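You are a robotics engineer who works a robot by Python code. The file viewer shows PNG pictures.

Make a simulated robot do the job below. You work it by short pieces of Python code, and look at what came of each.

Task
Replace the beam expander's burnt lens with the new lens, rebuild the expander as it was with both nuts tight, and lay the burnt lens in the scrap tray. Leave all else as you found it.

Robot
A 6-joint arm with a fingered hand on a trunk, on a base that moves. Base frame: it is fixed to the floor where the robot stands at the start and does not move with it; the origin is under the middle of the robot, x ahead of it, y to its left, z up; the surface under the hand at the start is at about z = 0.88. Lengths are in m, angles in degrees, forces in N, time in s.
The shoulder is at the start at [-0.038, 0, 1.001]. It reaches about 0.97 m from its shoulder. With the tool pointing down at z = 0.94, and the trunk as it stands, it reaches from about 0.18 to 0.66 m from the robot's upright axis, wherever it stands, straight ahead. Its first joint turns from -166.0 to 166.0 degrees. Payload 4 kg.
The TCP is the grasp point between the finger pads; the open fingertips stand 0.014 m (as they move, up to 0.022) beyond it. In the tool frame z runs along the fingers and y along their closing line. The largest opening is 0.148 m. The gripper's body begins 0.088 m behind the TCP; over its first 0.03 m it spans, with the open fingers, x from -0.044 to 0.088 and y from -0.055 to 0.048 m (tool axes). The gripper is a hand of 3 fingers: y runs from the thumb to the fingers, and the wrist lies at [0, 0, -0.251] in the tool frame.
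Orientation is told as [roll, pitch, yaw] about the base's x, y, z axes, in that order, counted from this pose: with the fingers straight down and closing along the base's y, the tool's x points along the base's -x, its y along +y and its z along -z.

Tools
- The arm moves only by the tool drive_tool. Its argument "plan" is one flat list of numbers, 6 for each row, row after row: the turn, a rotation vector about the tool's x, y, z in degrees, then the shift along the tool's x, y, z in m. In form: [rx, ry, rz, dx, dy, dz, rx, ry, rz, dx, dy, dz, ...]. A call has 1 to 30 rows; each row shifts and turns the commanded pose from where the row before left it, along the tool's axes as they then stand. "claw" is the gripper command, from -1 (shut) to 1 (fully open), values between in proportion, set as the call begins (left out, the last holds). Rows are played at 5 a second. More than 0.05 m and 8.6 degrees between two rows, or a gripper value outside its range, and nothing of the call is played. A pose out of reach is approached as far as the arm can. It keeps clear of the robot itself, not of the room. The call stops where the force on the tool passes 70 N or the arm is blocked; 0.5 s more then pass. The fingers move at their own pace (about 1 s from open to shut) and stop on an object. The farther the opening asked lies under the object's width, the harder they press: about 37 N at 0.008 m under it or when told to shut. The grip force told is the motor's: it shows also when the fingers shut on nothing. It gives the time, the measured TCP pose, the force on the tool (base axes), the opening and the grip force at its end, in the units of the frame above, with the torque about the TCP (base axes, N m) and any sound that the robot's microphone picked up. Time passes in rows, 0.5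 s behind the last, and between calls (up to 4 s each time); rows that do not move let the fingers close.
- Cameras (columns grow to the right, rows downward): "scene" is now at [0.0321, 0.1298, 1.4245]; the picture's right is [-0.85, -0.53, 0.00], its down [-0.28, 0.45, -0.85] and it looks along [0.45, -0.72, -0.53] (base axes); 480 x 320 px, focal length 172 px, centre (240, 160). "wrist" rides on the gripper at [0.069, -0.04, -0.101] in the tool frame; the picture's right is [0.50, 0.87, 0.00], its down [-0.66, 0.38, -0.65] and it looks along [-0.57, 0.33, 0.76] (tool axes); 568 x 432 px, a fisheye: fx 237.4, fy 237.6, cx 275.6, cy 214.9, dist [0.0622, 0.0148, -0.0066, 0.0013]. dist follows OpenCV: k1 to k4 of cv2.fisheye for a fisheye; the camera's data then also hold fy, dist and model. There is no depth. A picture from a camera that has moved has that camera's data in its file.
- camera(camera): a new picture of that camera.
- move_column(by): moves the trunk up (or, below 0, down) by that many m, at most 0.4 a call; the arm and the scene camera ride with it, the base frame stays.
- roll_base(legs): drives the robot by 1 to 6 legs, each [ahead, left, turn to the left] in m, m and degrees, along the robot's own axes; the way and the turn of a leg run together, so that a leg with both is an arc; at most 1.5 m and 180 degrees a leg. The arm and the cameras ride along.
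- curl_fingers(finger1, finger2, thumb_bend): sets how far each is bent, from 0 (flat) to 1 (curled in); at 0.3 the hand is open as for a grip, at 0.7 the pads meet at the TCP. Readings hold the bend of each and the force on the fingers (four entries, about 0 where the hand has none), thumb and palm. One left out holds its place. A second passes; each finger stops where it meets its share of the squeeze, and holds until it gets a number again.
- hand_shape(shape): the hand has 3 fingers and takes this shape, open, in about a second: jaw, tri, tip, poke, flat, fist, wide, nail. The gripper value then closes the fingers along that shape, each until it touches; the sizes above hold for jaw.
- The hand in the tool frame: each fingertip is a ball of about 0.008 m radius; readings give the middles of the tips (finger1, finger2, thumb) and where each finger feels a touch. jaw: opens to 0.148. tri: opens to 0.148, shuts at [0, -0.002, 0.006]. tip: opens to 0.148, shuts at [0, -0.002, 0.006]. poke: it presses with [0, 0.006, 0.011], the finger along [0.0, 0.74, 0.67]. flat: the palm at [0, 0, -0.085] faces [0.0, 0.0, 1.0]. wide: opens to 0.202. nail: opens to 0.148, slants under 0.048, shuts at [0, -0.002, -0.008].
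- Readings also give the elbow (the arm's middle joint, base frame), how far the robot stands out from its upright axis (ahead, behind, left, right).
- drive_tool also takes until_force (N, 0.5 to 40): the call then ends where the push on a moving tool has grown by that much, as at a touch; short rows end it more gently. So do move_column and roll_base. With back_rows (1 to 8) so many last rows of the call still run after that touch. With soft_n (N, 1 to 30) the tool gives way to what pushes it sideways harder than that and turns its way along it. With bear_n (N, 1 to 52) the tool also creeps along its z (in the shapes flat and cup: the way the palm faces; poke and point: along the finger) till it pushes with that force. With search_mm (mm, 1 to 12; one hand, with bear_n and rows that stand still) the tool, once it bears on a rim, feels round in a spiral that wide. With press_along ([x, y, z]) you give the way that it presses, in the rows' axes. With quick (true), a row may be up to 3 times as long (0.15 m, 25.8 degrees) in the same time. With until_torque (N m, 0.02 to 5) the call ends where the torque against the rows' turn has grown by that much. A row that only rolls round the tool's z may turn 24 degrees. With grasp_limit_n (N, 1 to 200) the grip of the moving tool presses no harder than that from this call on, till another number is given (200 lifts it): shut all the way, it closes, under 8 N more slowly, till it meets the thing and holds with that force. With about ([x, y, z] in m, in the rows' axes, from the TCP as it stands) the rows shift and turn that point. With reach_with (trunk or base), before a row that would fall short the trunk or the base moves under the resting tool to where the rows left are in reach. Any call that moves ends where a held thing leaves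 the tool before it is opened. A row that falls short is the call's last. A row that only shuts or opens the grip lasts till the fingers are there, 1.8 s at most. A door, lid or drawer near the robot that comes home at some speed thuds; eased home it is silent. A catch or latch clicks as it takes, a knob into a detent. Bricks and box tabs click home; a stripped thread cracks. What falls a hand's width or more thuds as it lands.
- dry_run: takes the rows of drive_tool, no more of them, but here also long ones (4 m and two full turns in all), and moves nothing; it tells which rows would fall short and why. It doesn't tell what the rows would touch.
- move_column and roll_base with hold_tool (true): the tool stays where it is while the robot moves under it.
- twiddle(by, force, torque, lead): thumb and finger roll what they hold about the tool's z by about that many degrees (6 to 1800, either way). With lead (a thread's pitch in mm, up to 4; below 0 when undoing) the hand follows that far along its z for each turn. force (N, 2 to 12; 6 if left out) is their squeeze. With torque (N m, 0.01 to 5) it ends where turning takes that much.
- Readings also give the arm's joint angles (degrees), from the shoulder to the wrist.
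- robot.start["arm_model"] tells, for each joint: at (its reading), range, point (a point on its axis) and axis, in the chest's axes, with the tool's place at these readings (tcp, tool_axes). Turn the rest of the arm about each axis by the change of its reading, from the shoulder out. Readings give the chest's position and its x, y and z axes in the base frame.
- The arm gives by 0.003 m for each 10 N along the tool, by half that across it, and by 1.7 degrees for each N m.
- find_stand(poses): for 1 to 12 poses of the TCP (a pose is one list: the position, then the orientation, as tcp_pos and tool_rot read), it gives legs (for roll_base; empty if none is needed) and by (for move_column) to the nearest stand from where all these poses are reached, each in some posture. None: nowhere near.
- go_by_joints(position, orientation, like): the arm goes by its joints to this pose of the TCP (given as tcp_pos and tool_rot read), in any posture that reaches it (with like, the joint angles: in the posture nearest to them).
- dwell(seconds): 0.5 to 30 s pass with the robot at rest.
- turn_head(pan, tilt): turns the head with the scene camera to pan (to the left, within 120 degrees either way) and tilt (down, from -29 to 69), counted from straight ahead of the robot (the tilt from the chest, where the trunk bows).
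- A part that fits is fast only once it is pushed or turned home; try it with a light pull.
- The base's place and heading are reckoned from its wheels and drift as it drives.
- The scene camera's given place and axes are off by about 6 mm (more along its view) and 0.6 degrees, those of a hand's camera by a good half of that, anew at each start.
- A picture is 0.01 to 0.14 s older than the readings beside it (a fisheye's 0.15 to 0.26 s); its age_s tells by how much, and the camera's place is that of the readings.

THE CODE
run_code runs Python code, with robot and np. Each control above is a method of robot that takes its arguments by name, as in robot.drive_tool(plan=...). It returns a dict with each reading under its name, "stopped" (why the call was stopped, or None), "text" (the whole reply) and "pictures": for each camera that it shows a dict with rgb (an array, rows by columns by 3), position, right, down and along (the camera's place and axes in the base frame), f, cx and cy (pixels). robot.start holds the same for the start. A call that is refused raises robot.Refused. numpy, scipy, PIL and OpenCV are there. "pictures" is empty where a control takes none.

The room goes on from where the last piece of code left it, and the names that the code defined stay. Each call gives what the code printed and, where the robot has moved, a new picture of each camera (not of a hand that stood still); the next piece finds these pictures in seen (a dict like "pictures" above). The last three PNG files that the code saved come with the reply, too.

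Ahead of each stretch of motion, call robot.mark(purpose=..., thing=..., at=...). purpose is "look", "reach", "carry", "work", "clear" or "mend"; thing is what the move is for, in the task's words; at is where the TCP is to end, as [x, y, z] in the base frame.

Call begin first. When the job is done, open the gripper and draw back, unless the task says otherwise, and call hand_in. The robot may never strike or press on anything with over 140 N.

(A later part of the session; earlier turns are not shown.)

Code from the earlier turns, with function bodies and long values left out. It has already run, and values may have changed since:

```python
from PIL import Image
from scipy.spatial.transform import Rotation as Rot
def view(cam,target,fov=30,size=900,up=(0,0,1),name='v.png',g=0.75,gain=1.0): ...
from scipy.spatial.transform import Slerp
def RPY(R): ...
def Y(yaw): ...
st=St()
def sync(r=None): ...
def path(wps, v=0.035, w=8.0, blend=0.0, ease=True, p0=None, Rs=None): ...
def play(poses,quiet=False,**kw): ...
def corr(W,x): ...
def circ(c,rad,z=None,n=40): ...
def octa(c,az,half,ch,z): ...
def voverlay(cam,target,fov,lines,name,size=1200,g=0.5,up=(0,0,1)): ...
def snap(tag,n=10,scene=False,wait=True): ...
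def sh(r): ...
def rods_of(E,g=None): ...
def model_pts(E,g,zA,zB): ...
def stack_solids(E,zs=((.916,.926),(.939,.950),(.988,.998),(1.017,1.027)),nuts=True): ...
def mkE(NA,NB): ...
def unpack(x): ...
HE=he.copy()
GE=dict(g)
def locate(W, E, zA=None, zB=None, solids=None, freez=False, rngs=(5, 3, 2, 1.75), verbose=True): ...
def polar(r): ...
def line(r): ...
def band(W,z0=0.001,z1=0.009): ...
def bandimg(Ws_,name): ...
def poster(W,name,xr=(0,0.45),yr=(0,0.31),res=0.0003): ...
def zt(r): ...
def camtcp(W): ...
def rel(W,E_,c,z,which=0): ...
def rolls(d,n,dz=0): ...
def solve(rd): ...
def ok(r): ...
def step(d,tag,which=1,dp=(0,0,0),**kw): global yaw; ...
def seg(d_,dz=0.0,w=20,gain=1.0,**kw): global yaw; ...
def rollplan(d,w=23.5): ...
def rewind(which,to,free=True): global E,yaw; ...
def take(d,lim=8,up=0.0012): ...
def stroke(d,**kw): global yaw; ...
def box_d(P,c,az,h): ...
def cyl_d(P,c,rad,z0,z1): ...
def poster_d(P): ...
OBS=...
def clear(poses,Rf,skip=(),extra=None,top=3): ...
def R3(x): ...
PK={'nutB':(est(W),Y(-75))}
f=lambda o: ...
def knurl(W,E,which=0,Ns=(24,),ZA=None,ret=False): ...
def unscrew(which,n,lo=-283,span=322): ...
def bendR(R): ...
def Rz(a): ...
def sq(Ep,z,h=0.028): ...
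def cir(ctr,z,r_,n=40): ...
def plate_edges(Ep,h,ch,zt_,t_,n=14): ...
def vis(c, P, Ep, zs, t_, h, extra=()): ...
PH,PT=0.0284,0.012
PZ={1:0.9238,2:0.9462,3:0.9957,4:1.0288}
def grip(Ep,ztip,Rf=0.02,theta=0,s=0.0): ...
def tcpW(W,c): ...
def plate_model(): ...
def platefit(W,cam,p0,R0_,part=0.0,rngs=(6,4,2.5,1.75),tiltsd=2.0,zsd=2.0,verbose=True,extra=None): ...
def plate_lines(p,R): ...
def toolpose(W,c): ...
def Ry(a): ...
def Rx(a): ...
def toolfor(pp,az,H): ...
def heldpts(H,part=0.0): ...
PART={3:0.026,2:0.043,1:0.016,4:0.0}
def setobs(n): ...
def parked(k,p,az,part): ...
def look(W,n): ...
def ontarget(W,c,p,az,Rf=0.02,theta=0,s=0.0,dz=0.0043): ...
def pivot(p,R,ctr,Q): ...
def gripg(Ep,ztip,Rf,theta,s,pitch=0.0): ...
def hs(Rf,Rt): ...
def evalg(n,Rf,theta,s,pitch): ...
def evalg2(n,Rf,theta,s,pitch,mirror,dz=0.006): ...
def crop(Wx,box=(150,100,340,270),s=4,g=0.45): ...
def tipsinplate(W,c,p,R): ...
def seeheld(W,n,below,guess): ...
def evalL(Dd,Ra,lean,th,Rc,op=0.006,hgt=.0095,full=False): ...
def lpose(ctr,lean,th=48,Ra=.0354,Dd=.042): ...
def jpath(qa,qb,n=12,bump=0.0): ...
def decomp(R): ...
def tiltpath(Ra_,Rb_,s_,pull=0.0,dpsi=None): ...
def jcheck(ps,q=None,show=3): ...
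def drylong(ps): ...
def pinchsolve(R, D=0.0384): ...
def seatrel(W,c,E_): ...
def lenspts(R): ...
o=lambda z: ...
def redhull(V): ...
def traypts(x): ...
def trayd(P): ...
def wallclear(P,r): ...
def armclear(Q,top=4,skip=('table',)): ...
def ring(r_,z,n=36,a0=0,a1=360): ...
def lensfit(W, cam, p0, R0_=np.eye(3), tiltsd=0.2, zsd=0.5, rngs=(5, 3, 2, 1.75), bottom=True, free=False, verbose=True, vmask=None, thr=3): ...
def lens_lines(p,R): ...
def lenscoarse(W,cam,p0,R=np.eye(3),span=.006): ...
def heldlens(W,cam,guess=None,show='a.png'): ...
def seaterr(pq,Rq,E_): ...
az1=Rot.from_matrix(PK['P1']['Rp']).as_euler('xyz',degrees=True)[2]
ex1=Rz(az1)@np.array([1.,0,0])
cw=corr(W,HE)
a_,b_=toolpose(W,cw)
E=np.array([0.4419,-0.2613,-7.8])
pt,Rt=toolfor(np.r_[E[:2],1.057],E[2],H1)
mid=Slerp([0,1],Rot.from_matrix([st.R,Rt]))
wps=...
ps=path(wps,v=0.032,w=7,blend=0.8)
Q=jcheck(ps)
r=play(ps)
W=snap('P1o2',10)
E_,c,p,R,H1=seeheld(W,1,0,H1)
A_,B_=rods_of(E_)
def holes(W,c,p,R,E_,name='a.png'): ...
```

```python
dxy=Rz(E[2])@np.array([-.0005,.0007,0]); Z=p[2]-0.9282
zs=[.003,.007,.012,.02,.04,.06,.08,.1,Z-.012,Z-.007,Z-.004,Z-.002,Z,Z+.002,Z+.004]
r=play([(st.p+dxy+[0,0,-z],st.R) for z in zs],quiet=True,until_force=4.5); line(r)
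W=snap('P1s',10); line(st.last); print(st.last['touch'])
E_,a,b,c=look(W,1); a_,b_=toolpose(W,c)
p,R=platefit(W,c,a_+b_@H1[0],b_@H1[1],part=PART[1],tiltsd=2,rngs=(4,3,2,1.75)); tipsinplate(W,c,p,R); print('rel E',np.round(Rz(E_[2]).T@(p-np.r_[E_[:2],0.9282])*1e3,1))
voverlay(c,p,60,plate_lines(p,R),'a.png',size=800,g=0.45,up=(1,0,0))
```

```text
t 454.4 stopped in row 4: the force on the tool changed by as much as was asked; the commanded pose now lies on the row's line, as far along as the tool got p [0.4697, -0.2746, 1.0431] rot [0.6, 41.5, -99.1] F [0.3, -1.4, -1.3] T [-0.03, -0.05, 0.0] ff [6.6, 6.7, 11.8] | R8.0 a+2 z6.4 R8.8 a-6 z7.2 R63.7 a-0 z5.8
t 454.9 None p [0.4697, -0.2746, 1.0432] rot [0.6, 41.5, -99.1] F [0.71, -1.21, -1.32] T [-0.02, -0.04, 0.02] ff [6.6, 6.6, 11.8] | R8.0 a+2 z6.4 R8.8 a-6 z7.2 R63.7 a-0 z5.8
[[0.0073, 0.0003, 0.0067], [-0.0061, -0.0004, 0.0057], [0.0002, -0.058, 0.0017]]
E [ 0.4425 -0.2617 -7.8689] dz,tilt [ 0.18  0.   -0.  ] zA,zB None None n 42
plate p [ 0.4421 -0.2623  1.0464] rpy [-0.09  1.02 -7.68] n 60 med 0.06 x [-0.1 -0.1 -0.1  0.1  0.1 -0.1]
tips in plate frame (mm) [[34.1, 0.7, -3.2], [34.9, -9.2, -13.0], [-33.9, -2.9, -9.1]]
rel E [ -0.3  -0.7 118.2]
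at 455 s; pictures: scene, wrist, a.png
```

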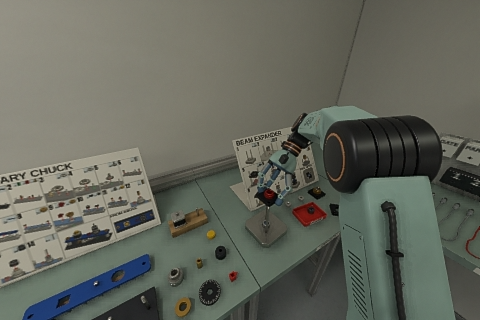

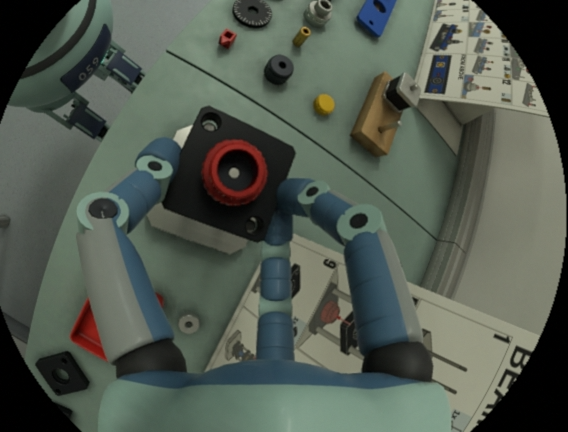

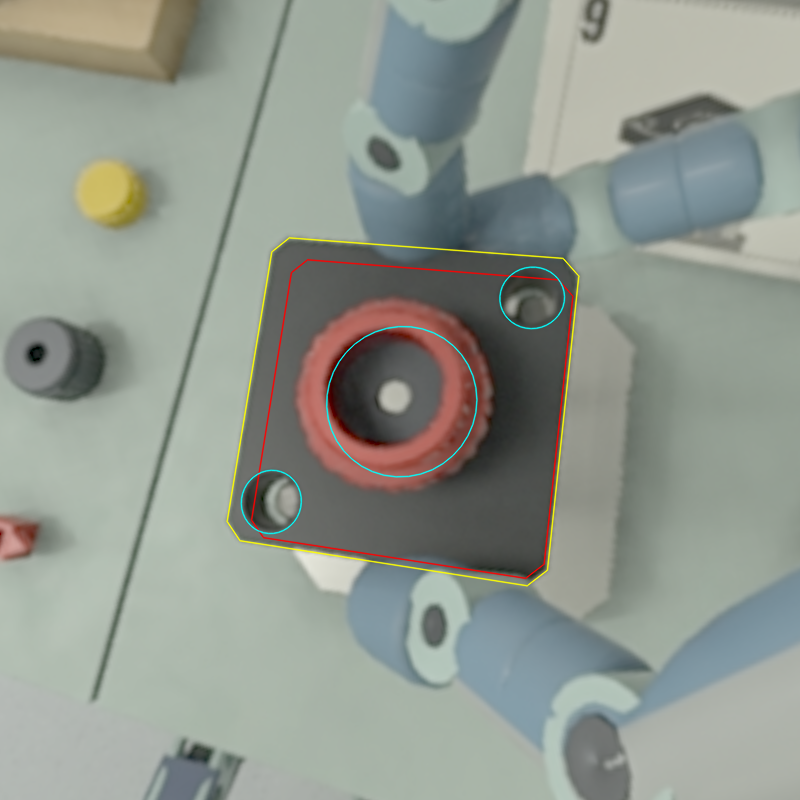

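```python
dxy=np.array([.0003,-.0007,0]); Z=p[2]-0.9282
zs=[.002,.005,.01,.02,.04,.06,.08,Z-.02,Z-.010,Z-.006,Z-.003,Z-.001,Z+.001,Z+.003,Z+.005]
r=play([(st.p+dxy+[0,0,-z],st.R) for z in zs],quiet=True,until_force=5.5); line(r)
W=snap('P1s',10); line(st.last); print(st.last['touch'])
def seeon(W,n,H,zref,show='a.png',fov=60):
    E_,a,b,c=look(W,n); a_,b_=toolpose(W,c)
    p,R=platefit(W,c,a_+b_@H[0],b_@H[1],part=PART[n],tiltsd=2,rngs=(4,3,2,1.75)); tipsinplate(W,c,p,R); print('rel E',np.round(Rz(E_[2]).T@(p-np.r_[E_[:2],zref])*1e3,1))
    if show: voverlay(c,p,fov,plate_lines(p,R),show,size=800,g=0.45,up=(1,0,0))
    return E_,c,p,R,(b_.T@(p-a_),b_.T@R)
E_,c,p,R,H1=seeon(W,1,H1,.9282)
```

```text
t 461.3 stopped in row 15: the force on the tool changed by as much as was asked; the commanded pose now lies on the row's line, as far along as the tool got p [0.4689, -0.2749, 0.9228] rot [0.4, 41.5, -99.2] F [1.4, -0.7, -0.4] T [0.03, -0.01, -0.03] ff [3.0, 1.6, 2.7] | R10.2 a+7 z5.6 R9.5 a-9 z6.2 R63.4 a-0 z5.6
t 461.8 None p [0.4684, -0.2749, 0.9227] rot [0.5, 41.6, -99.2] F [0.04, -0.49, -0.02] T [0.01, 0.02, 0.0] ff [2.8, 1.8, 4.2] | R10.3 a+11 z7.1 R9.5 a-12 z5.9 R62.2 a+0 z6.1
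[[0.0067, 0.001, 0.0061], [-0.0057, 0.0018, 0.0063], [0.0, -0.0572, 0.0016]]
E [ 0.4415 -0.2615 -7.9467] dz,tilt [ 0.59  0.02 -0.01] zA,zB None None n 65
plate p [ 0.4403 -0.2616  0.9276] rpy [ 0.21  0.31 -8.06] n 56 med 0.14 x [ 0.3 -0.1  0.5  0.3 -0.7 -0.4]
tips in plate frame (mm) [[36.3, 1.9, -4.3], [35.5, -10.0, -13.1], [-32.8, -2.7, -9.3]]
rel E [-1.3 -0.3 -0.6]
at 462 s; pictures: scene, wrist, a.png
```

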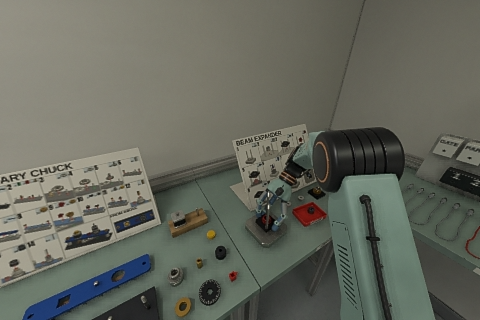

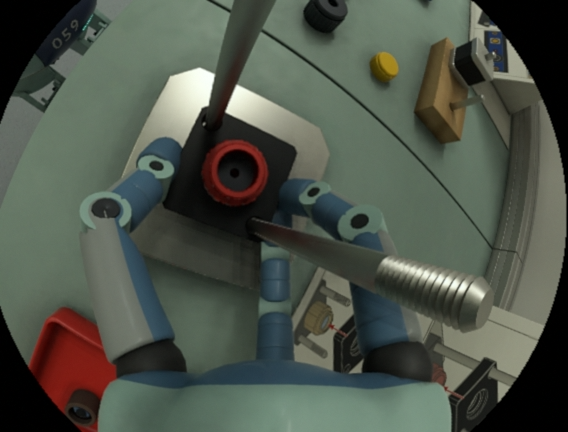

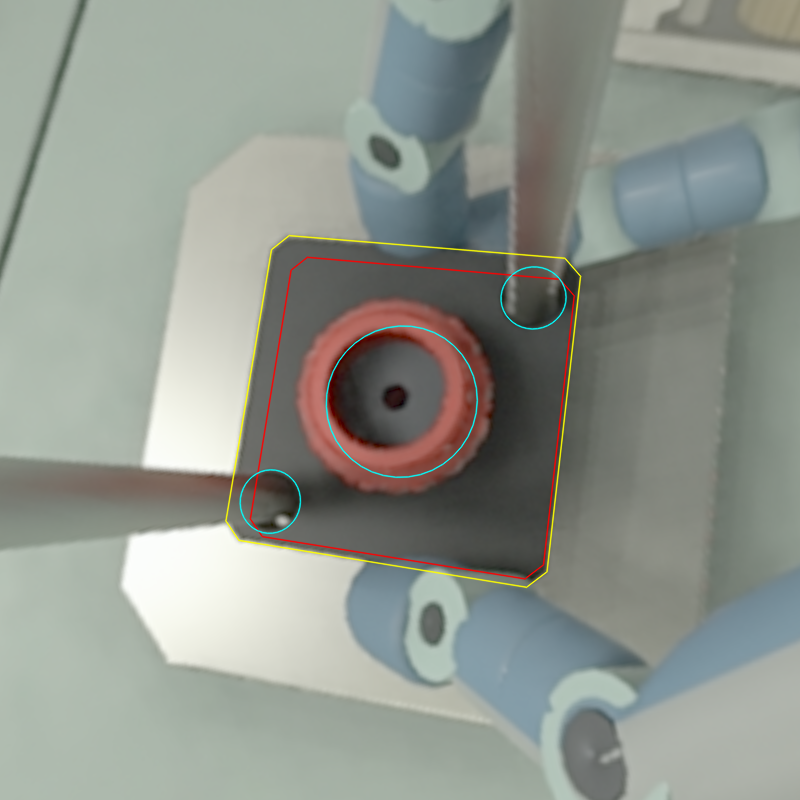

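```python
robot.mark(purpose='clear',thing='lowest plate with the red iris',at=list(st.p-st.R[:,2]*0.05))
r=robot.curl_fingers(thumb_bend=bendR(0.073)); st.last=r; line(r)
W=snap('P1f',10); line(st.last); E_,c,p,R,_=seeon(W,1,H1,.9282,show='b.png')
ex=Rz(E[2])@np.array([1.,0,0]); ey=Rz(E[2])@np.array([0,1.,0])
p2_=PK['P2']['p']; az2=Rot.from_matrix(PK['P2']['Rp']).as_euler('xyz',degrees=True)[2]; ex2=Rz(az2)@np.array([1.,0,0])
pg,Rg=gripg(np.r_[p2_[:2],az2],0.8890,0.017,0,-0.003,0); pg=pg+ex2*.0035
axb=-st.R[:,2]; mid=Slerp([0,1],Rot.from_matrix([st.R,Rg]))
wps=[(st.p+ex*.004+axb*.006,st.R),(st.p+ex*.0045+axb*.05,st.R),(st.p+axb*.11+[0,-.02,0],mid(.1).as_matrix()),(pg+[.03,.05,.10],mid(.85).as_matrix()),(pg+[0,0,.075],Rg),(pg+[0,0,.018],Rg)]
ps=path(wps[1:],v=0.032,w=6,blend=0.7,p0=wps[0][0],Rs=st.R); ps=[(st.p+ex*.003+axb*.001,st.R),wps[0]]+ps; print(len(ps)); setobs(1)
clear(ps[1:],dict(f1=.008,f2=.008,th=.076),top=7); Q=jcheck(ps); armclear(Q)
robot.mark(purpose='reach',thing='second plate with the blue spacer',at=list(pg))
r=play(ps)
r=robot.curl_fingers(finger1=bendR(.017),finger2=bendR(.017),thumb_bend=bendR(0.070)); st.last=r
W=snap('P2h2',10); line(st.last)
cw=corr(W,HE); p,R=platefit(W,cw,p2_,Rz(az2),part=PART[2],tiltsd=0.3,zsd=1.5,rngs=(5,3,2,1.75)); tipsinplate(W,cw,p,R)
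voverlay(cw,p,50,plate_lines(p,R),'a.png',size=700,g=0.4)
```

```text
t 462.8 None p [0.469, -0.2749, 0.9226] rot [0.5, 41.6, -99.2] F [1.1, -0.06, -0.21] T [0.01, -0.02, 0.02] ff [1.4, 1.0, 0.1] | R9.1 a+12 z5.9 R8.9 a-3 z6.1 R72.3 a-0 z5.9
t 463.3 None p [0.469, -0.2749, 0.9226] rot [0.5, 41.6, -99.2] F [1.71, -0.33, -0.37] T [0.01, 0.0, 0.01] ff [1.4, 0.9, 0.1] | R9.1 a+12 z5.9 R8.9 a-3 z6.1 R72.3 a-0 z5.9
E [ 0.442  -0.2617 -7.7821] dz,tilt [ 0.41  0.01 -0.01] zA,zB None None n 58
plate p [ 0.4404 -0.2619  0.9276] rpy [ 0.29  0.05 -7.89] n 70 med 0.11 x [-0.4 -0.3  0.1  0.1 -0.2  0.2]
tips in plate frame (mm) [[35.9, 0.5, -4.3], [34.3, -10.0, -13.8], [-42.6, -2.5, -9.5]]
rel E [-1.5 -0.3 -0.6]
19
clearance: [('stack', -0.0, 1, 'f2'), ('rodB', 4.2, 1, 'f2'), ('P2', 6.6, 17, 'f2'), ('base', 6.7, 0, 'f2'), ('part', 15.5, 0, 'f1'), ('table', 16.0, 17, 'f1'), ('rodA', 24.3, 0, 'th')]
max joint step [2. 2. 0. 6. 3. 4. 1.] min|j5| 76 max err 0.0 end [ 58.  44.   0.  55.  10.  76. -61.] max j3 89
arm clearance: [('rodB', 66, 0, 3), ('poster', 98, 0, 3), ('rodA', 114, 0, 3), ('P2', 119, 18, 3)]
time=464.2 | stopped=stopped in row 3: the held thing left the tool; the commanded pose is now the measured one | tcp_pos=[0.4706, -0.2767, 0.9242] | tool_rot=[0.5, 41.6, -99.2] | force=[0.5, 0.1, 0.1] | torque=[-0.04, -0.01, 0.0] | width=0.0679 | gripper_force=0.6 | bend=[0.69, 0.7, 0.36] | finger forces=[0.0, 0.9, 0.0, 0.0, 0.1, 0.1] | fingertips=[[0.0085, 0.0049, 0.0061], [-0.0067, 0.0043, 0.0062], [0.0003, -0.0769, 0.0042]] | joint angles=[34.1, 26.9, 0.0, 88.8, 36.8, 86.8, -53.6]
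   >> ['touch: [-, [-0.0036, 0.0007, 0.0065], -]', "joints allow a turn about the tool's z of: [220.0, -110.0]", 'stopped in row 3: the held thing left the tool; the commanded pose is now the measured one']
   cmd-meas mm [0. 0. 0.] deg [0. 0. 0.]
t 465.8 None p [0.4701, -0.2766, 0.9271] rot [0.6, 41.5, -99.0] F [-0.7, 1.75, 5.07] T [-0.04, -0.02, -0.01] ff [0.0, 5.1, 0.1] | R17.4 a+1 z5.9 R16.7 a-2 z5.4 R74.9 a-0 z6.8
numpy/_core/fromnumeric.py:3860: RuntimeWarning: Mean of empty slice.
  return _methods._mean(a, axis=axis, dtype=dtype,
numpy/_core/_methods.py:144: RuntimeWarning: invalid value encountered in scalar divide
  ret = ret.dtype.type(ret / rcount)
plate p [ 0.2557 -0.6378  0.8935] rpy [  0.    0.  -14.5] n 0 med nan x [0. 0. 0. 0. 0. 0.]
tips in plate frame (mm) [[125.0, 420.7, 37.6], [127.1, 398.7, 18.7], [42.5, 402.8, 26.3]]
at 466 s; pictures: scene, wrist, b.png, a.png
```

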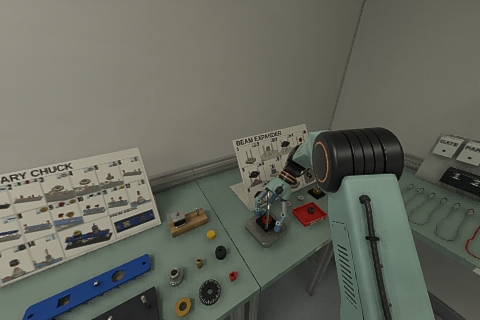

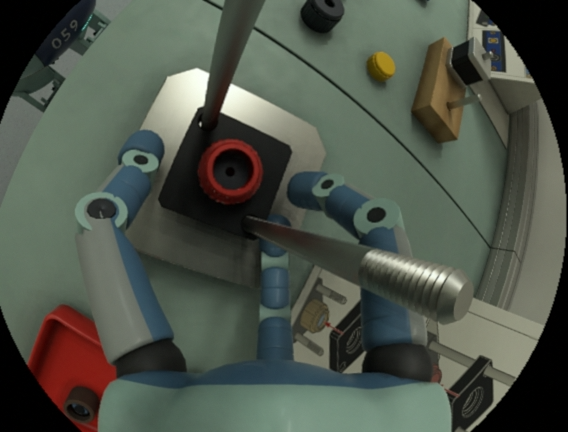

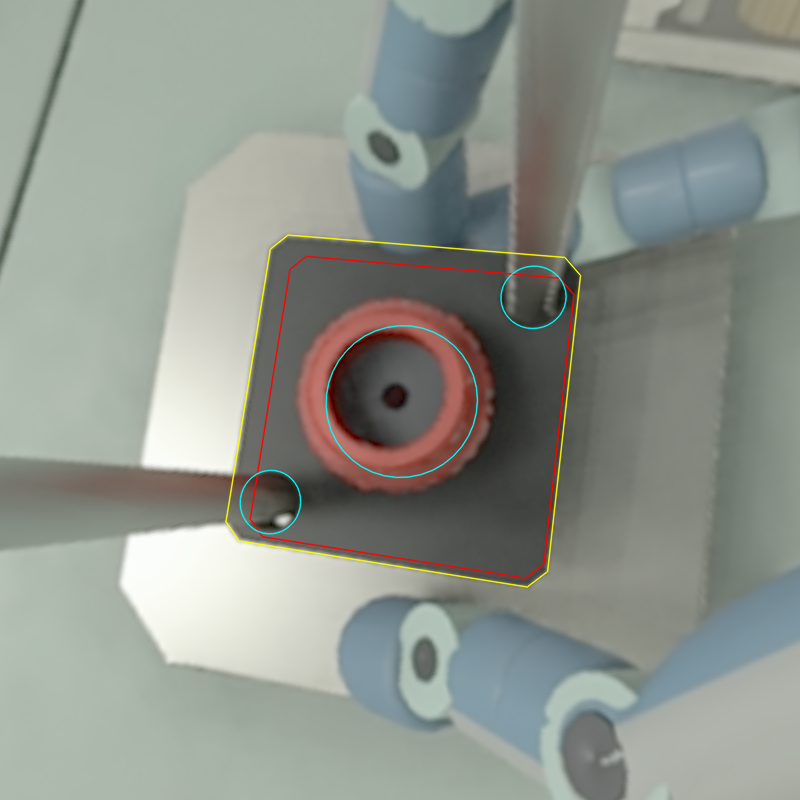

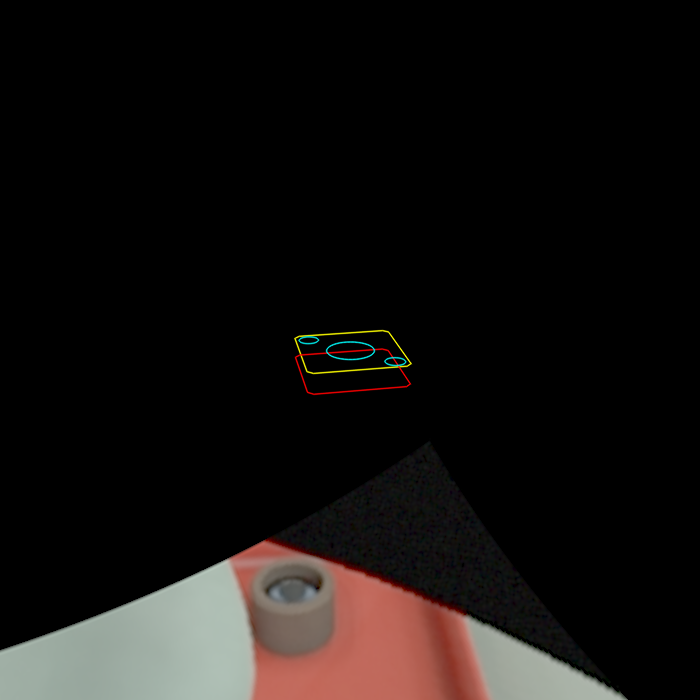

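```python
axb=-st.R[:,2]; mid=Slerp([0,1],Rot.from_matrix([st.R,Rg])); sync()
wps=[(st.p+ex*.001+axb*.012+[0,0,.002],st.R),(st.p+ex*.002+axb*.05,st.R),(st.p+axb*.11+[0,-.02,0],mid(.1).as_matrix()),(pg+[.03,.05,.10],mid(.85).as_matrix()),(pg+[0,0,.075],Rg),(pg+[0,0,.018],Rg)]
ps=path(wps,v=0.03,w=6,blend=0.6); print(len(ps)); clear(ps,dict(f1=.017,f2=.017,th=.075),top=7)
robot.mark(purpose='reach',thing='second plate with the blue spacer',at=list(pg))
r=play(ps)
if not r['stopped']:
    W=snap('P2h2',10); line(st.last)
    cw=corr(W,HE); p,R=platefit(W,cw,p2_,Rz(az2),part=PART[2],tiltsd=0.3,zsd=1.5,rngs=(5,3,2,1.75)); tipsinplate(W,cw,p,R)
    voverlay(cw,p,50,plate_lines(p,R),'a.png',size=700,g=0.4)
```

```text
19
clearance: [('stack', 2.5, 0, 'f2'), ('rodB', 7.2, 1, 'f1'), ('P2', 8.8, 18, 'f1'), ('base', 12.6, 0, 'f2'), ('table', 16.0, 18, 'f1'), ('part', 18.3, 0, 'f1'), ('rodA', 30.1, 0, 'th')]
time=470.1 | stopped=None | tcp_pos=[0.2835, -0.6433, 0.9121] | tool_rot=[-0.2, 0.0, -104.6] | force=[0.3, 0.8, -0.1] | torque=[-0.01, 0.0, 0.0] | width=0.0695 | gripper_force=0.0 | bend=[0.65, 0.65, 0.37] | finger forces=[0.0, 0.1, 0.1, 0.0, 0.1, 0.0] | fingertips=[[0.015, 0.0089, 0.0059], [-0.015, 0.0076, 0.0065], [-0.0002, -0.0749, 0.0068]] | joint angles=[58.3, 43.0, 0.0, 56.1, 9.7, 75.3, -60.7]
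   >> ["joints allow a turn about the tool's z of: [230.0, -110.0]"]
   cmd-meas mm [ 0.4 -4.9  0.9] deg [-0.05 -0.19  0.1 ]
t 470.6 None p [0.2839, -0.643, 0.9121] rot [-0.2, 0.0, -104.6] F [-0.01, -0.26, 0.2] T [0.04, -0.01, 0.03] ff [0.1, 0.0, 0.1] | R17.4 a+1 z5.9 R16.8 a+3 z6.5 R74.9 a-0 z6.8
plate p [ 0.2566 -0.6379  0.8931] rpy [  0.14  -0.04 -14.52] n 87 med 0.12 x [ 0.9 -0.1 -0.5  0.1 -0.1 -0. ]
tips in plate frame (mm) [[37.1, 15.9, 12.0], [35.8, -14.1, 11.5], [-46.7, 0.6, 11.5]]
at 471 s; pictures: scene, wrist, a.png
```

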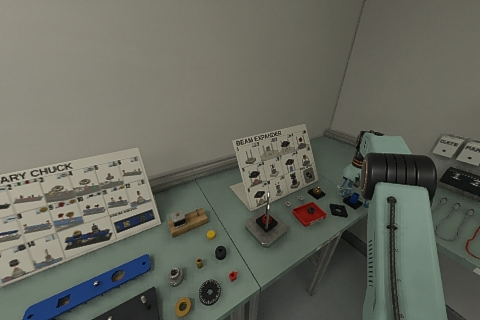

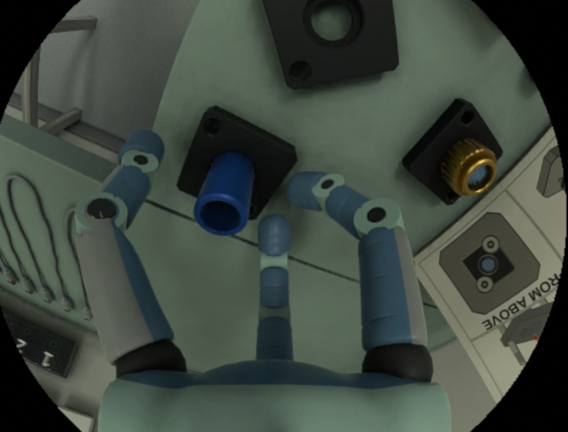

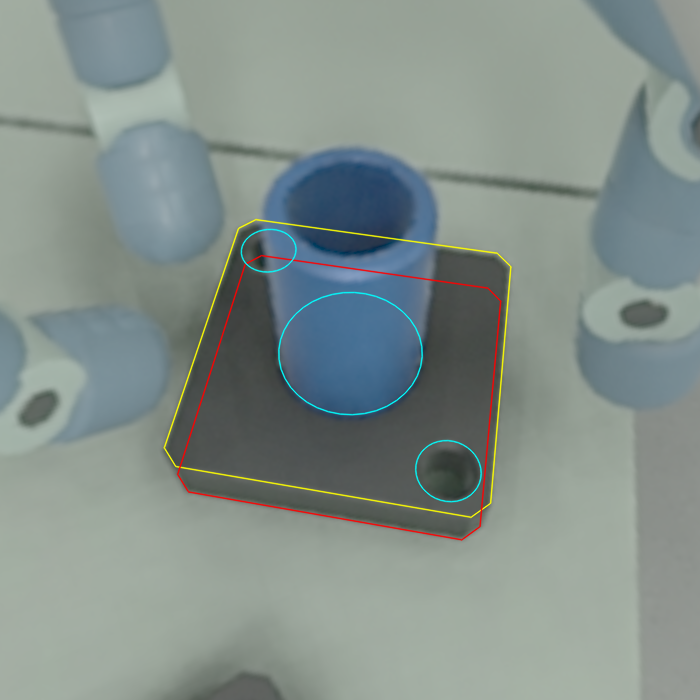

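```python
d=Rz(az2)@np.array([.0028,-.003,0])
r=play([(st.p+d*a+[0,0,-z],st.R) for a,z in((.8,.003),(1,.008),(1,.012),(1,.0145),(1,.0165),(1,.018))],quiet=True,until_force=2.0); line(r)
W=snap('P2g2',10); line(st.last); cw=corr(W,HE)
p,R=platefit(W,cw,p,Rz(az2),part=PART[2],tiltsd=0.3,zsd=1.5,rngs=(4,3,2,1.75)); tipsinplate(W,cw,p,R); a_,b_=toolpose(W,cw); print(np.round(b_.T@(p-a_),4))
```

```text
t 472.4 stopped in row 6: the force on the tool changed by as much as was asked; the commanded pose now lies on the row's line, as far along as the tool got p [0.2848, -0.6493, 0.8947] rot [-0.2, 0.0, -104.6] F [0.4, -0.5, 0.3] T [-0.02, -0.06, -0.02] ff [0.0, 0.1, 0.0] | R16.9 a-3 z6.1 R17.5 a-1 z5.2 R74.9 a-0 z6.8
t 472.9 None p [0.2848, -0.6494, 0.8947] rot [-0.2, 0.0, -104.6] F [-0.08, -0.17, 0.17] T [-0.01, -0.02, -0.04] ff [0.0, 0.1, 0.1] | R16.9 a-3 z6.1 R17.5 a-1 z5.2 R74.9 a-0 z6.8
plate p [ 0.2561 -0.6372  0.8935] rpy [  0.24  -0.03 -14.66] n 79 med 0.14 x [-0.4  0.7  0.4  0.2 -0.1 -0.2]
tips in plate frame (mm) [[39.7, 11.4, -4.9], [41.0, -18.6, -3.9], [-42.9, -3.8, -5.0]]
[ 0.0036 -0.032   0.0015]
at 473 s; pictures: scene, wrist
```

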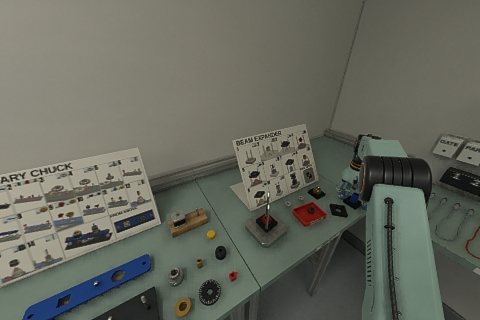

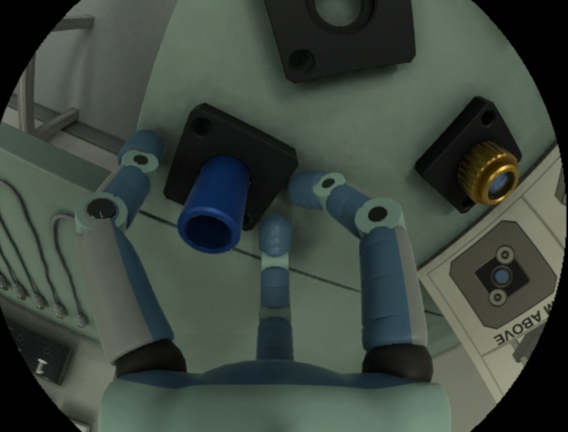

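```python
r=robot.curl_fingers(thumb_bend=bendR(0.0555)); st.last=r; line(r)
W=snap('P2c2',10); line(st.last); print(st.last['touch']); cw=corr(W,HE)
p,R=platefit(W,cw,p+ex2*.007,Rz(az2),part=PART[2],tiltsd=1,zsd=1.5,rngs=(5,3,2,1.75)); tipsinplate(W,cw,p,R); a_,b_=toolpose(W,cw); H2=(b_.T@(p-a_),b_.T@R)
print(np.round(H2[0],4),np.round(Rot.from_matrix(Rz(az2).T@R).as_euler('xyz',degrees=True),1))
voverlay(cw,p,50,plate_lines(p,R),'a.png',size=700,g=0.4)
```

```text
t 474.1 None p [0.2867, -0.6481, 0.8961] rot [-0.1, 0.0, -104.6] F [-0.2, 0.36, 0.94] T [0.01, -0.04, -0.01] ff [7.2, 7.5, 12.4] | R19.5 a+9 z7.6 R19.2 a-6 z7.4 R56.7 a-0 z6.0
t 474.6 None p [0.2867, -0.6481, 0.896] rot [-0.1, 0.0, -104.6] F [0.14, 0.74, 2.63] T [0.03, -0.04, -0.02] ff [7.6, 7.5, 12.8] | R19.5 a+9 z7.6 R19.2 a-6 z7.4 R56.7 a-0 z6.0
[[0.0153, 0.0065, 0.0085], [-0.0154, 0.006, 0.0081], [-0.0002, -0.0519, 0.0058]]
plate p [ 0.2651 -0.6398  0.8947] rpy [  1.16   0.78 -14.03] n 58 med 0.17 x [ 2.2 -0.8  1.2  1.3  0.5  0.5]
tips in plate frame (mm) [[35.9, 11.5, -5.2], [34.3, -19.2, -4.3], [-33.4, -2.9, -4.0]]
[ 0.0031 -0.0233  0.0023] [1.2 0.8 0.5]
at 475 s; pictures: scene, wrist, a.png
```

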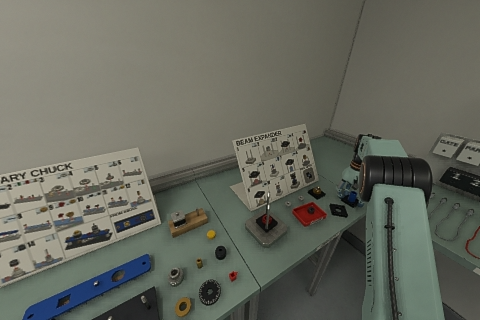

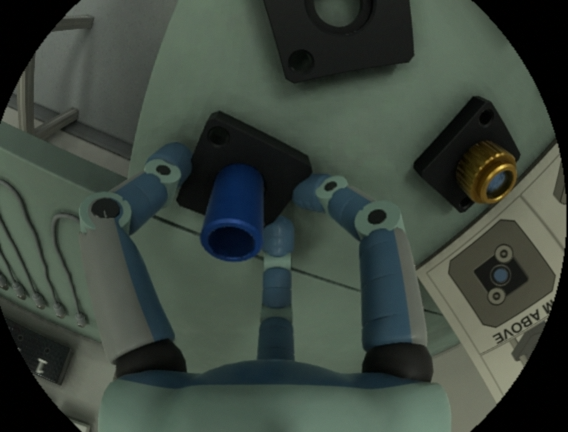

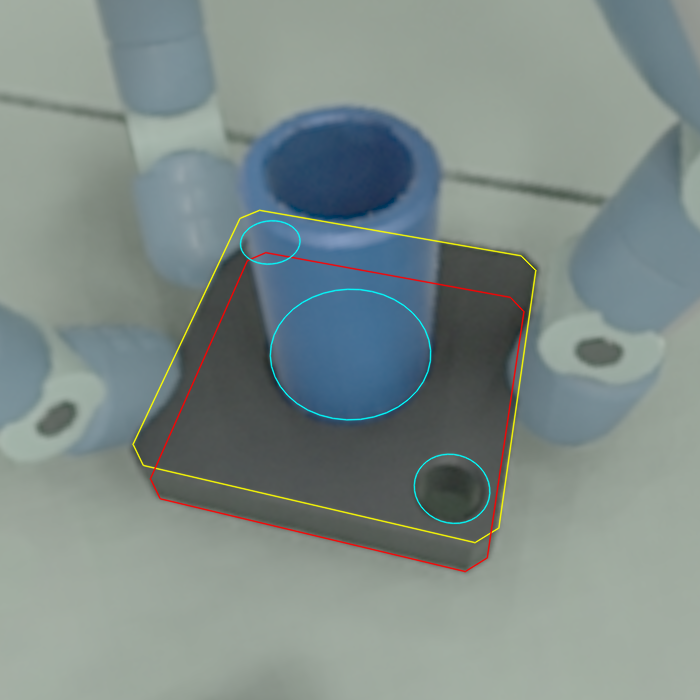

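```python
H2=(H2[0]+[0,0,.0005],Y(-90).T@Rz(0.4)@Ry(1.5))
def tohover(n,H,name,z=1.058,v=0.028):
    pt,Rt=toolfor(np.r_[E[:2],z],E[2],H); mid=Slerp([0,1],Rot.from_matrix([st.R,Rt]))
    wps=[(st.p+[0,0,0.035],mid(0.03).as_matrix()),(st.p+[0.015,0.035,0.11],mid(0.15).as_matrix()),(pt+[-0.015,-0.075,0.012],mid(0.92).as_matrix()),(pt+[0,0,0.007],Rt),(pt,Rt)]
    ps=path(wps,v=v,w=7,blend=0.9); print(len(ps)); setobs(n-1); OBS.pop('P%d'%n,None); clear(ps[1:],dict(f1=.02,f2=.02,th=.057),extra=heldpts(H,PART[n]),top=6)
    robot.mark(purpose='carry',thing=name,at=list(pt+[0,0,PZ[n]-z]))
    r=play(ps)
    if r['stopped']: return
    W=snap('P%do2'%n,10); line(st.last); print(st.last['touch'])
    E_,c,p,R,Hh=seeheld(W,n,n-1,H); A_,B_=rods_of(E_)
    L=[(circ(A_,.004,z_),(0,255,0)) for z_ in(1.0,1.02,1.035)]
    voverlay(c,p-[0,0,.02],50,plate_lines(p,R)+L+[(circ(B_,.003,1.037),(0,255,0))],'a.png',size=1000,g=0.45)
    return W,E_,c,p,R,Hh
W,E_,c,p,R,H2=tohover(2,H2,'second plate with the blue spacer')
```

```text
20
clearance: [('rodA', 8.0, 18, 'held'), ('rodB', 8.0, 18, 'held'), ('table', 34.9, 0, 'held'), ('P4', 38.5, 0, 'held'), ('P3', 65.5, 0, 'f1'), ('part', 100.0, 18, 'held')]
time=479.0 | stopped=None | tcp_pos=[0.4656, -0.2692, 1.0622] | tool_rot=[1.8, 0.0, -98.2] | force=[-0.3, -0.2, -0.6] | torque=[-0.06, -0.06, 0.02] | width=0.0551 | gripper_force=12.3 | bend=[0.64, 0.64, 0.45] | finger forces=[6.4, 6.3, 0.0, 0.0, 12.5, 0.0] | fingertips=[[0.0136, 0.0114, 0.0063], [-0.0156, 0.0112, 0.0081], [-0.0001, -0.0567, 0.006]] | joint angles=[19.2, 1.2, 0.0, 92.0, 4.7, 74.6, -26.6]
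   >> ['touch: [[0.0148, 0.0059, 0.0074], [-0.0153, 0.0061, 0.0065], [0.0006, -0.0512, 0.0062]]', "joints allow a turn about the tool's z of: [190.0, -140.0]"]
   cmd-meas mm [-1.2  1.5 -0.8] deg [0.05 0.3  0.  ]
t 479.5 None p [0.4656, -0.2696, 1.0621] rot [1.8, 0.1, -98.2] F [0.41, -0.17, -1.09] T [0.0, -0.05, 0.04] ff [6.3, 6.3, 12.5] | R17.7 a+10 z6.3 R19.2 a-6 z8.1 R56.7 a-0 z6.0
[[0.0151, 0.0055, 0.0075], [-0.015, 0.0061, 0.0071], [0.0, -0.0523, 0.0053]]
E [ 0.4405 -0.2606 -7.5182] dz,tilt [-0.17  0.01 -0.  ] zA,zB None None n 78
plate p [ 0.442 -0.263  1.06 ] rpy [ 1.26  0.89 -8.25] n 57 med 0.06 x [ 0.2  0.3  1.1  1.3  1.  -0.4]
in tool [ 0.0034 -0.0231  0.0017] [ 1.1  2.7 -0. ] rel E [ 1.8 -2.2  0. ]
at 480 s; pictures: scene, wrist, a.png
```

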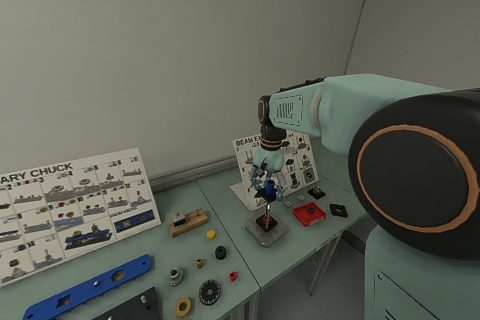

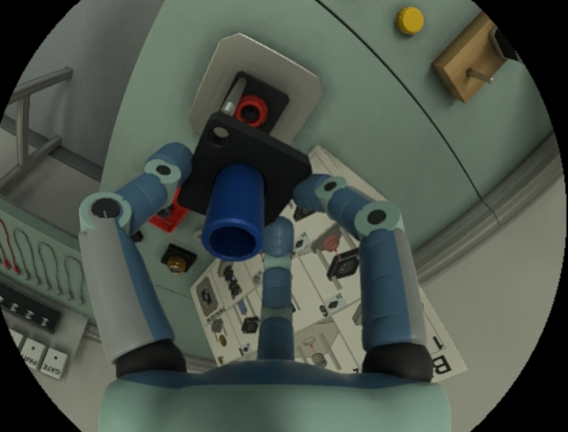

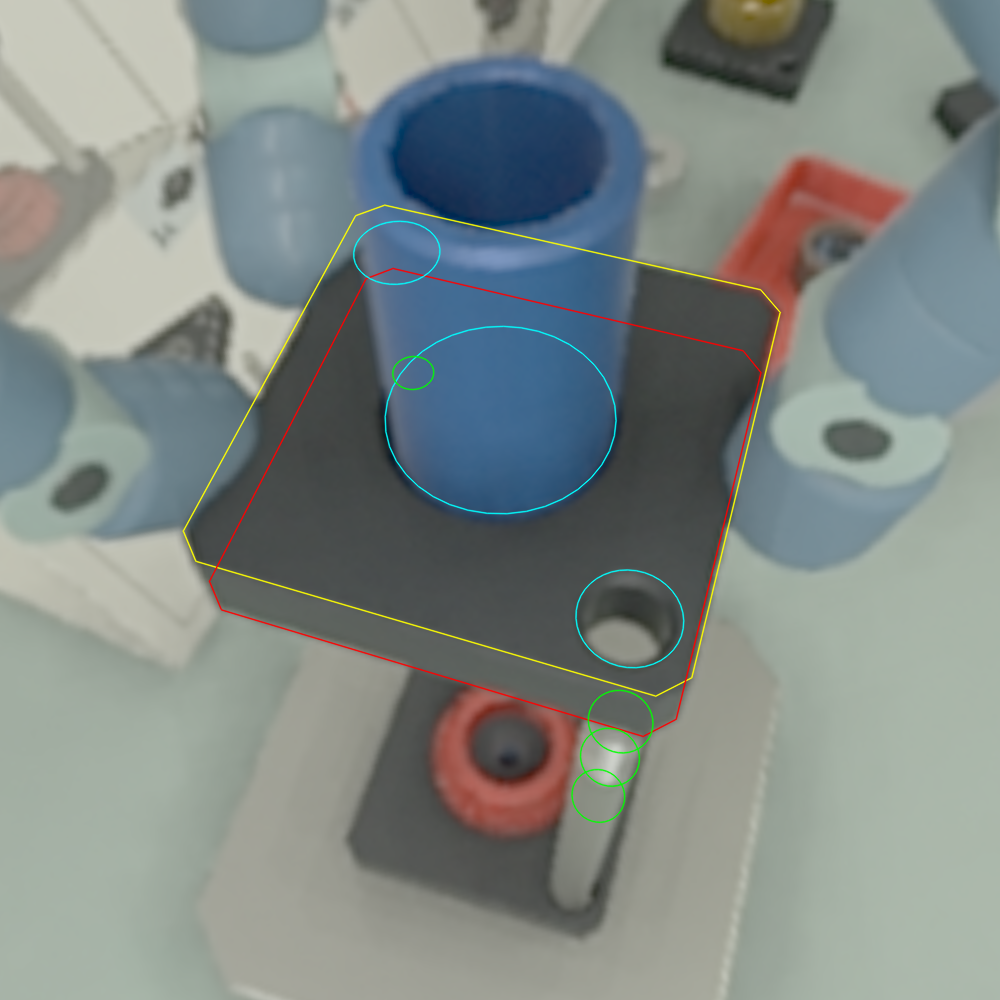

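```python
def align(n,E_,p,R,H,dz,base=(.0006,.0001),tag='al',gain=1.0):
    err=Rz(E_[2]).T@(p-np.r_[E_[:2],p[2]])-np.r_[base,0]; dy=-(Rot.from_matrix(R).as_euler('xyz',degrees=True)[2]-E_[2]+0.35)
    p_,R_=pivot(st.p,st.R,st.p+st.R@H[0],Rz(dy*.8)); d=-Rz(E_[2])@err*gain
    r=play([(st.p+(p_-st.p+d)*.7+[0,0,-dz*.4],R_),(p_+d+[0,0,-dz],R_)],quiet=True); line(r)
    W=snap(tag,10); E_,c,p,R,Hh=seeheld(W,n,n-1,H); return W,E_,c,p,R,Hh
W,E_,c,p,R,H2=align(2,E_,p,R,H2,0.006)
```

```text
t 480.2 None p [0.4652, -0.2664, 1.0558] rot [1.8, 0.0, -98.2] F [0.1, 0.7, -0.8] T [-0.01, -0.03, -0.02] ff [6.2, 6.4, 12.6] | R17.7 a+10 z6.3 R19.2 a-6 z8.1 R56.7 a-0 z6.0
E [ 0.441  -0.2621 -7.5533] dz,tilt [-0.1   0.01 -0.01] zA,zB None None n 77
plate p [ 0.4417 -0.2612  1.0533] rpy [ 1.25  1.   -8.28] n 58 med 0.09 x [ 0.   0.   0.1  0.1  0.1 -0. ]
in tool [ 0.0035 -0.0231  0.0016] [ 1.2  2.8 -0.1] rel E [0.6 1.  0. ]
at 481 s; pictures: scene, wrist
```

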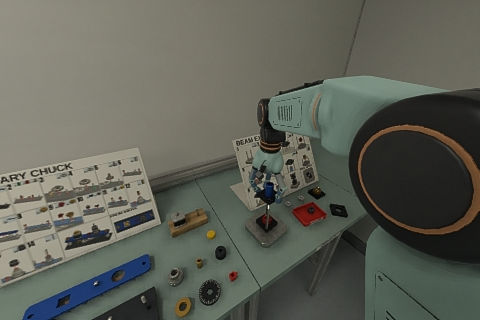

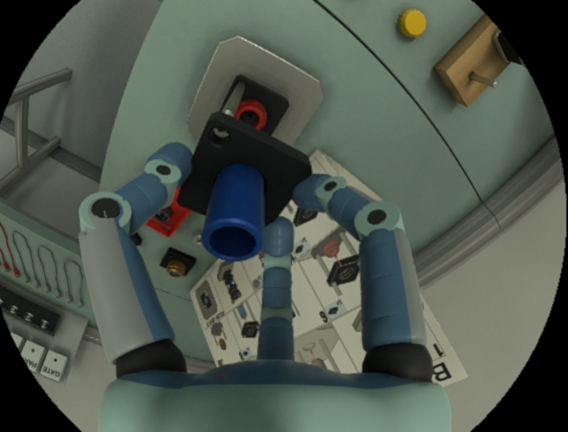

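```python
def slide(n,p,dxy,uf=6.0,over=.005):
    Z=p[2]-PZ[n]
    zs=[z for z in(.002,.004,.006,.008,.011,.016,.024,.04,.06,.08) if z<Z-.013]+[Z-.011,Z-.007,Z-.004,Z-.002,Z,Z+.002,Z+over]
    zs=sorted(set(z for z in zs if z>0))
    r=play([(st.p+np.r_[dxy[:2],0]+[0,0,-z],st.R) for z in zs],quiet=True,until_force=uf); line(r)
    W=snap('P%ds'%n,10); line(st.last); print(st.last['touch'],st.last['finger forces']); return W
W=slide(2,p,-ey*.0006)
E_,c,p,R,H2=seeon(W,2,H2,PZ[2])
```

```text
t 486.9 stopped in row 17: the force on the tool changed by as much as was asked; the commanded pose now lies on the row's line, as far along as the tool got p [0.4647, -0.2674, 0.9541] rot [1.6, 0.2, -98.1] F [-0.8, -0.3, 0.9] T [-0.03, 0.02, 0.07] ff [5.4, 5.5, 11.8] | R17.7 a+6 z6.6 R19.1 a-3 z6.4 R56.3 a+0 z4.7
t 487.4 None p [0.4647, -0.2674, 0.9541] rot [1.6, 0.2, -98.1] F [-0.97, -0.62, 1.89] T [-0.02, 0.04, 0.02] ff [5.5, 5.6, 11.8] | R17.7 a+6 z6.6 R19.1 a-3 z6.4 R56.3 a+0 z4.7
[[0.0134, 0.005, 0.0069], [-0.0158, 0.0047, 0.0073], [0.0009, -0.0517, 0.0052]] [5.5, 5.6, 0.0, 0.0, 11.8, 0.1]
E [ 0.4417 -0.2623 -7.5404] dz,tilt [ 0.31 -0.   -0.01] zA,zB None None n 63
plate p [ 0.4418 -0.2614  0.951 ] rpy [ 2.24  0.82 -7.88] n 51 med 0.08 x [-0.5 -0.   1.   0.9 -0.4  0.2]
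tips in plate frame (mm) [[34.4, 10.6, -4.8], [34.3, -19.6, -3.5], [-32.5, -3.2, -5.4]]
rel E [-0.   0.9 -1. ]
at 487 s; pictures: scene, wrist, a.png
```

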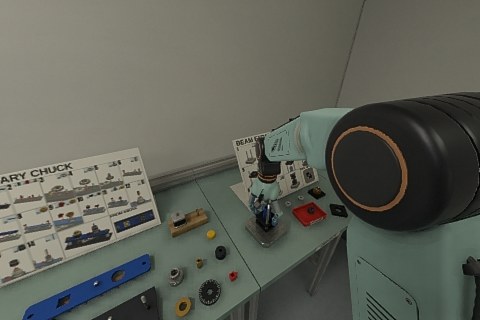

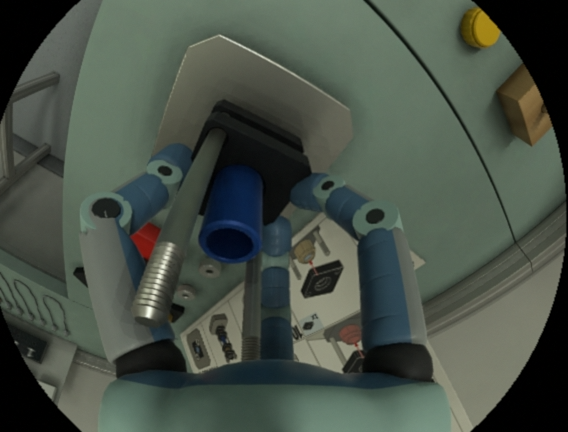

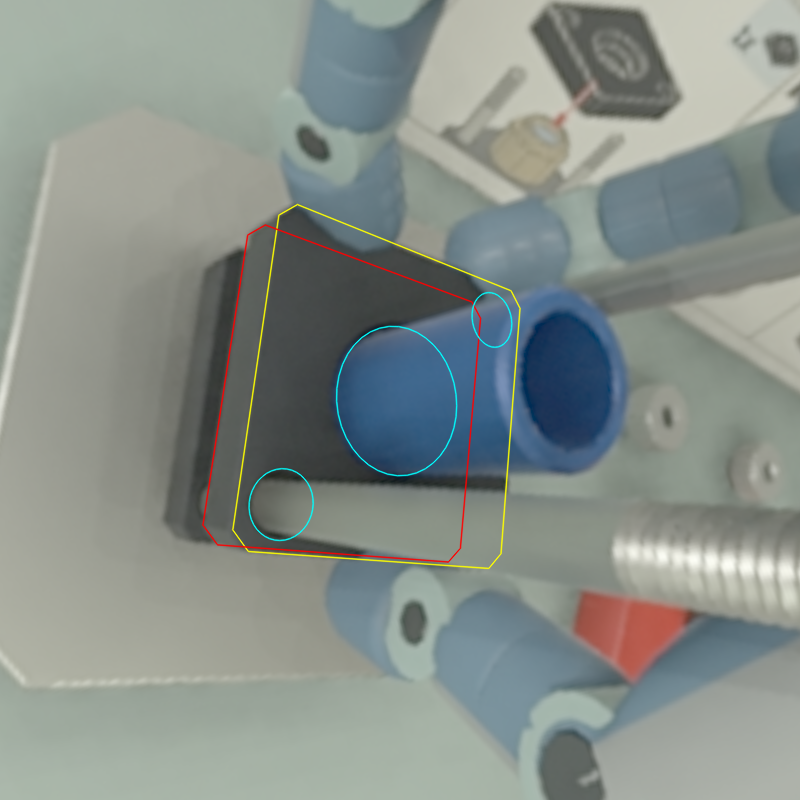

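```python
robot.mark(purpose='clear',thing='second plate with the blue spacer',at=list(st.p+[0,0,0.11]))
r=robot.curl_fingers(finger1=bendR(.029),finger2=bendR(.029),thumb_bend=bendR(0.068)); st.last=r; line(r)
W=snap('P2f',10); line(st.last); E_,c,p,R,_=seeon(W,2,H2,PZ[2],show='b.png')
def toparked(n,name,s=0.0,zh=.018):
    pk=PK['P%d'%n]['p']; az=Rot.from_matrix(PK['P%d'%n]['Rp']).as_euler('xyz',degrees=True)[2]; e_=Rz(az)@np.array([1.,0,0])
    pg,Rg=gripg(np.r_[pk[:2],az],0.8890,0.017,0,s,0); pg=pg+e_*.004; mid=Slerp([0,1],Rot.from_matrix([st.R,Rg]))
    top=np.r_[st.p[:2]+ex[:2]*.001,1.072]
    wps=[(st.p+ex*.001+[0,0,.01],st.R),(top,st.R),(top+[-.012,-.07,0],mid(.2).as_matrix()),(pg+[.01,.025,.085],mid(.92).as_matrix()),(pg+[0,0,.06],Rg),(pg+[0,0,zh],Rg)]
    ps=path(wps,v=0.03,w=7,blend=0.6); print(len(ps)); setobs(n-1); clear(ps[1:],dict(f1=.029,f2=.029,th=.071),top=6)
    robot.mark(purpose='reach',thing=name,at=list(pg))
    r=play(ps)
    if r['stopped']: return
    r=robot.curl_fingers(finger1=bendR(.017),finger2=bendR(.017)); st.last=r
    W=snap('P%dh2'%n,10); line(st.last)
    cw=corr(W,HE); p,R=platefit(W,cw,pk,Rz(az),part=PART[n],tiltsd=0.3,zsd=1.5,rngs=(6,4,3,2,1.75)); tipsinplate(W,cw,p,R)
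    voverlay(cw,p,50,plate_lines(p,R),'a.png',size=700,g=0.4); return W,cw,p,R
if max(st.last['finger forces'])<0.6: W,cw,p,R=toparked(3,'third plate with the gold lens')
```

```text
t 488.6 None p [0.465, -0.2673, 0.9537] rot [1.7, 0.2, -98.2] F [-0.17, -0.16, 0.34] T [-0.01, 0.02, 0.02] ff [0.1, 0.1, 0.1] | R29.1 a-0 z6.0 R29.6 a+0 z5.7 R71.6 a+0 z6.6
t 489.1 None p [0.465, -0.2673, 0.9537] rot [1.7, 0.2, -98.2] F [0.1, -0.14, -0.17] T [-0.02, -0.02, 0.0] ff [0.1, 0.0, 0.0] | R30.5 a-1 z6.2 R29.6 a+0 z5.7 R71.6 a+0 z6.6
E [ 0.4417 -0.2623 -7.5272] dz,tilt [ 0.46 -0.02 -0.01] zA,zB None None n 58
plate p [ 0.4408 -0.2613  0.9515] rpy [ 1.95  0.92 -8.4 ] n 81 med 0.1 x [-1.2  0.   0.8 -0.3  0.2 -0.4]
tips in plate frame (mm) [[39.8, 23.4, -5.2], [39.9, -28.8, -3.1], [-46.4, -3.7, -8.8]]
rel E [-1.   0.9 -0.5]
19
clearance: [('rodB', 7.5, 0, 'f2'), ('P3', 9.8, 17, 'th'), ('table', 16.0, 17, 'f1'), ('poster', 16.5, 17, 'f1'), ('rodA', 16.6, 0, 'th'), ('part', 23.5, 0, 'f1')]
time=493.3 | stopped=None | tcp_pos=[0.4261, -0.5938, 0.9126] | tool_rot=[-0.3, -0.1, -104.8] | force=[-0.2, -0.5, -1.1] | torque=[0.0, 0.02, 0.01] | width=0.0762 | gripper_force=0.2 | bend=[0.58, 0.58, 0.38] | finger forces=[0.0, 0.0, 0.0, 0.0, 0.0, 0.1] | fingertips=[[0.0266, 0.0149, 0.0062], [-0.0257, 0.0147, 0.0057], [0.0, -0.0716, 0.0066]] | joint angles=[44.8, 45.4, 0.0, 47.4, 7.8, 79.4, -45.8]
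   >> ["joints allow a turn about the tool's z of: [210.0, -120.0]"]
   cmd-meas mm [-1.7  0.8  0.4] deg [ 0.02 -0.32 -0.21]
t 494.7 None p [0.426, -0.5937, 0.913] rot [-0.3, -0.1, -104.8] F [0.0, -0.08, 0.0] T [0.0, -0.01, -0.02] ff [0.0, 0.0, 0.0] | R17.3 a+0 z5.4 R18.4 a+1 z6.1 R71.6 a+0 z6.6
plate p [ 0.3953 -0.585   0.894 ] rpy [ 2.900e-01 -1.000e-02 -1.496e+01] n 92 med 0.15 x [ 0.3  0.2 -0.   0.3 -0.1  0. ]
tips in plate frame (mm) [[42.2, 13.5, 13.7], [42.4, -17.6, 13.2], [-38.1, -1.6, 13.0]]
at 495 s; pictures: scene, wrist, b.png, a.png
```

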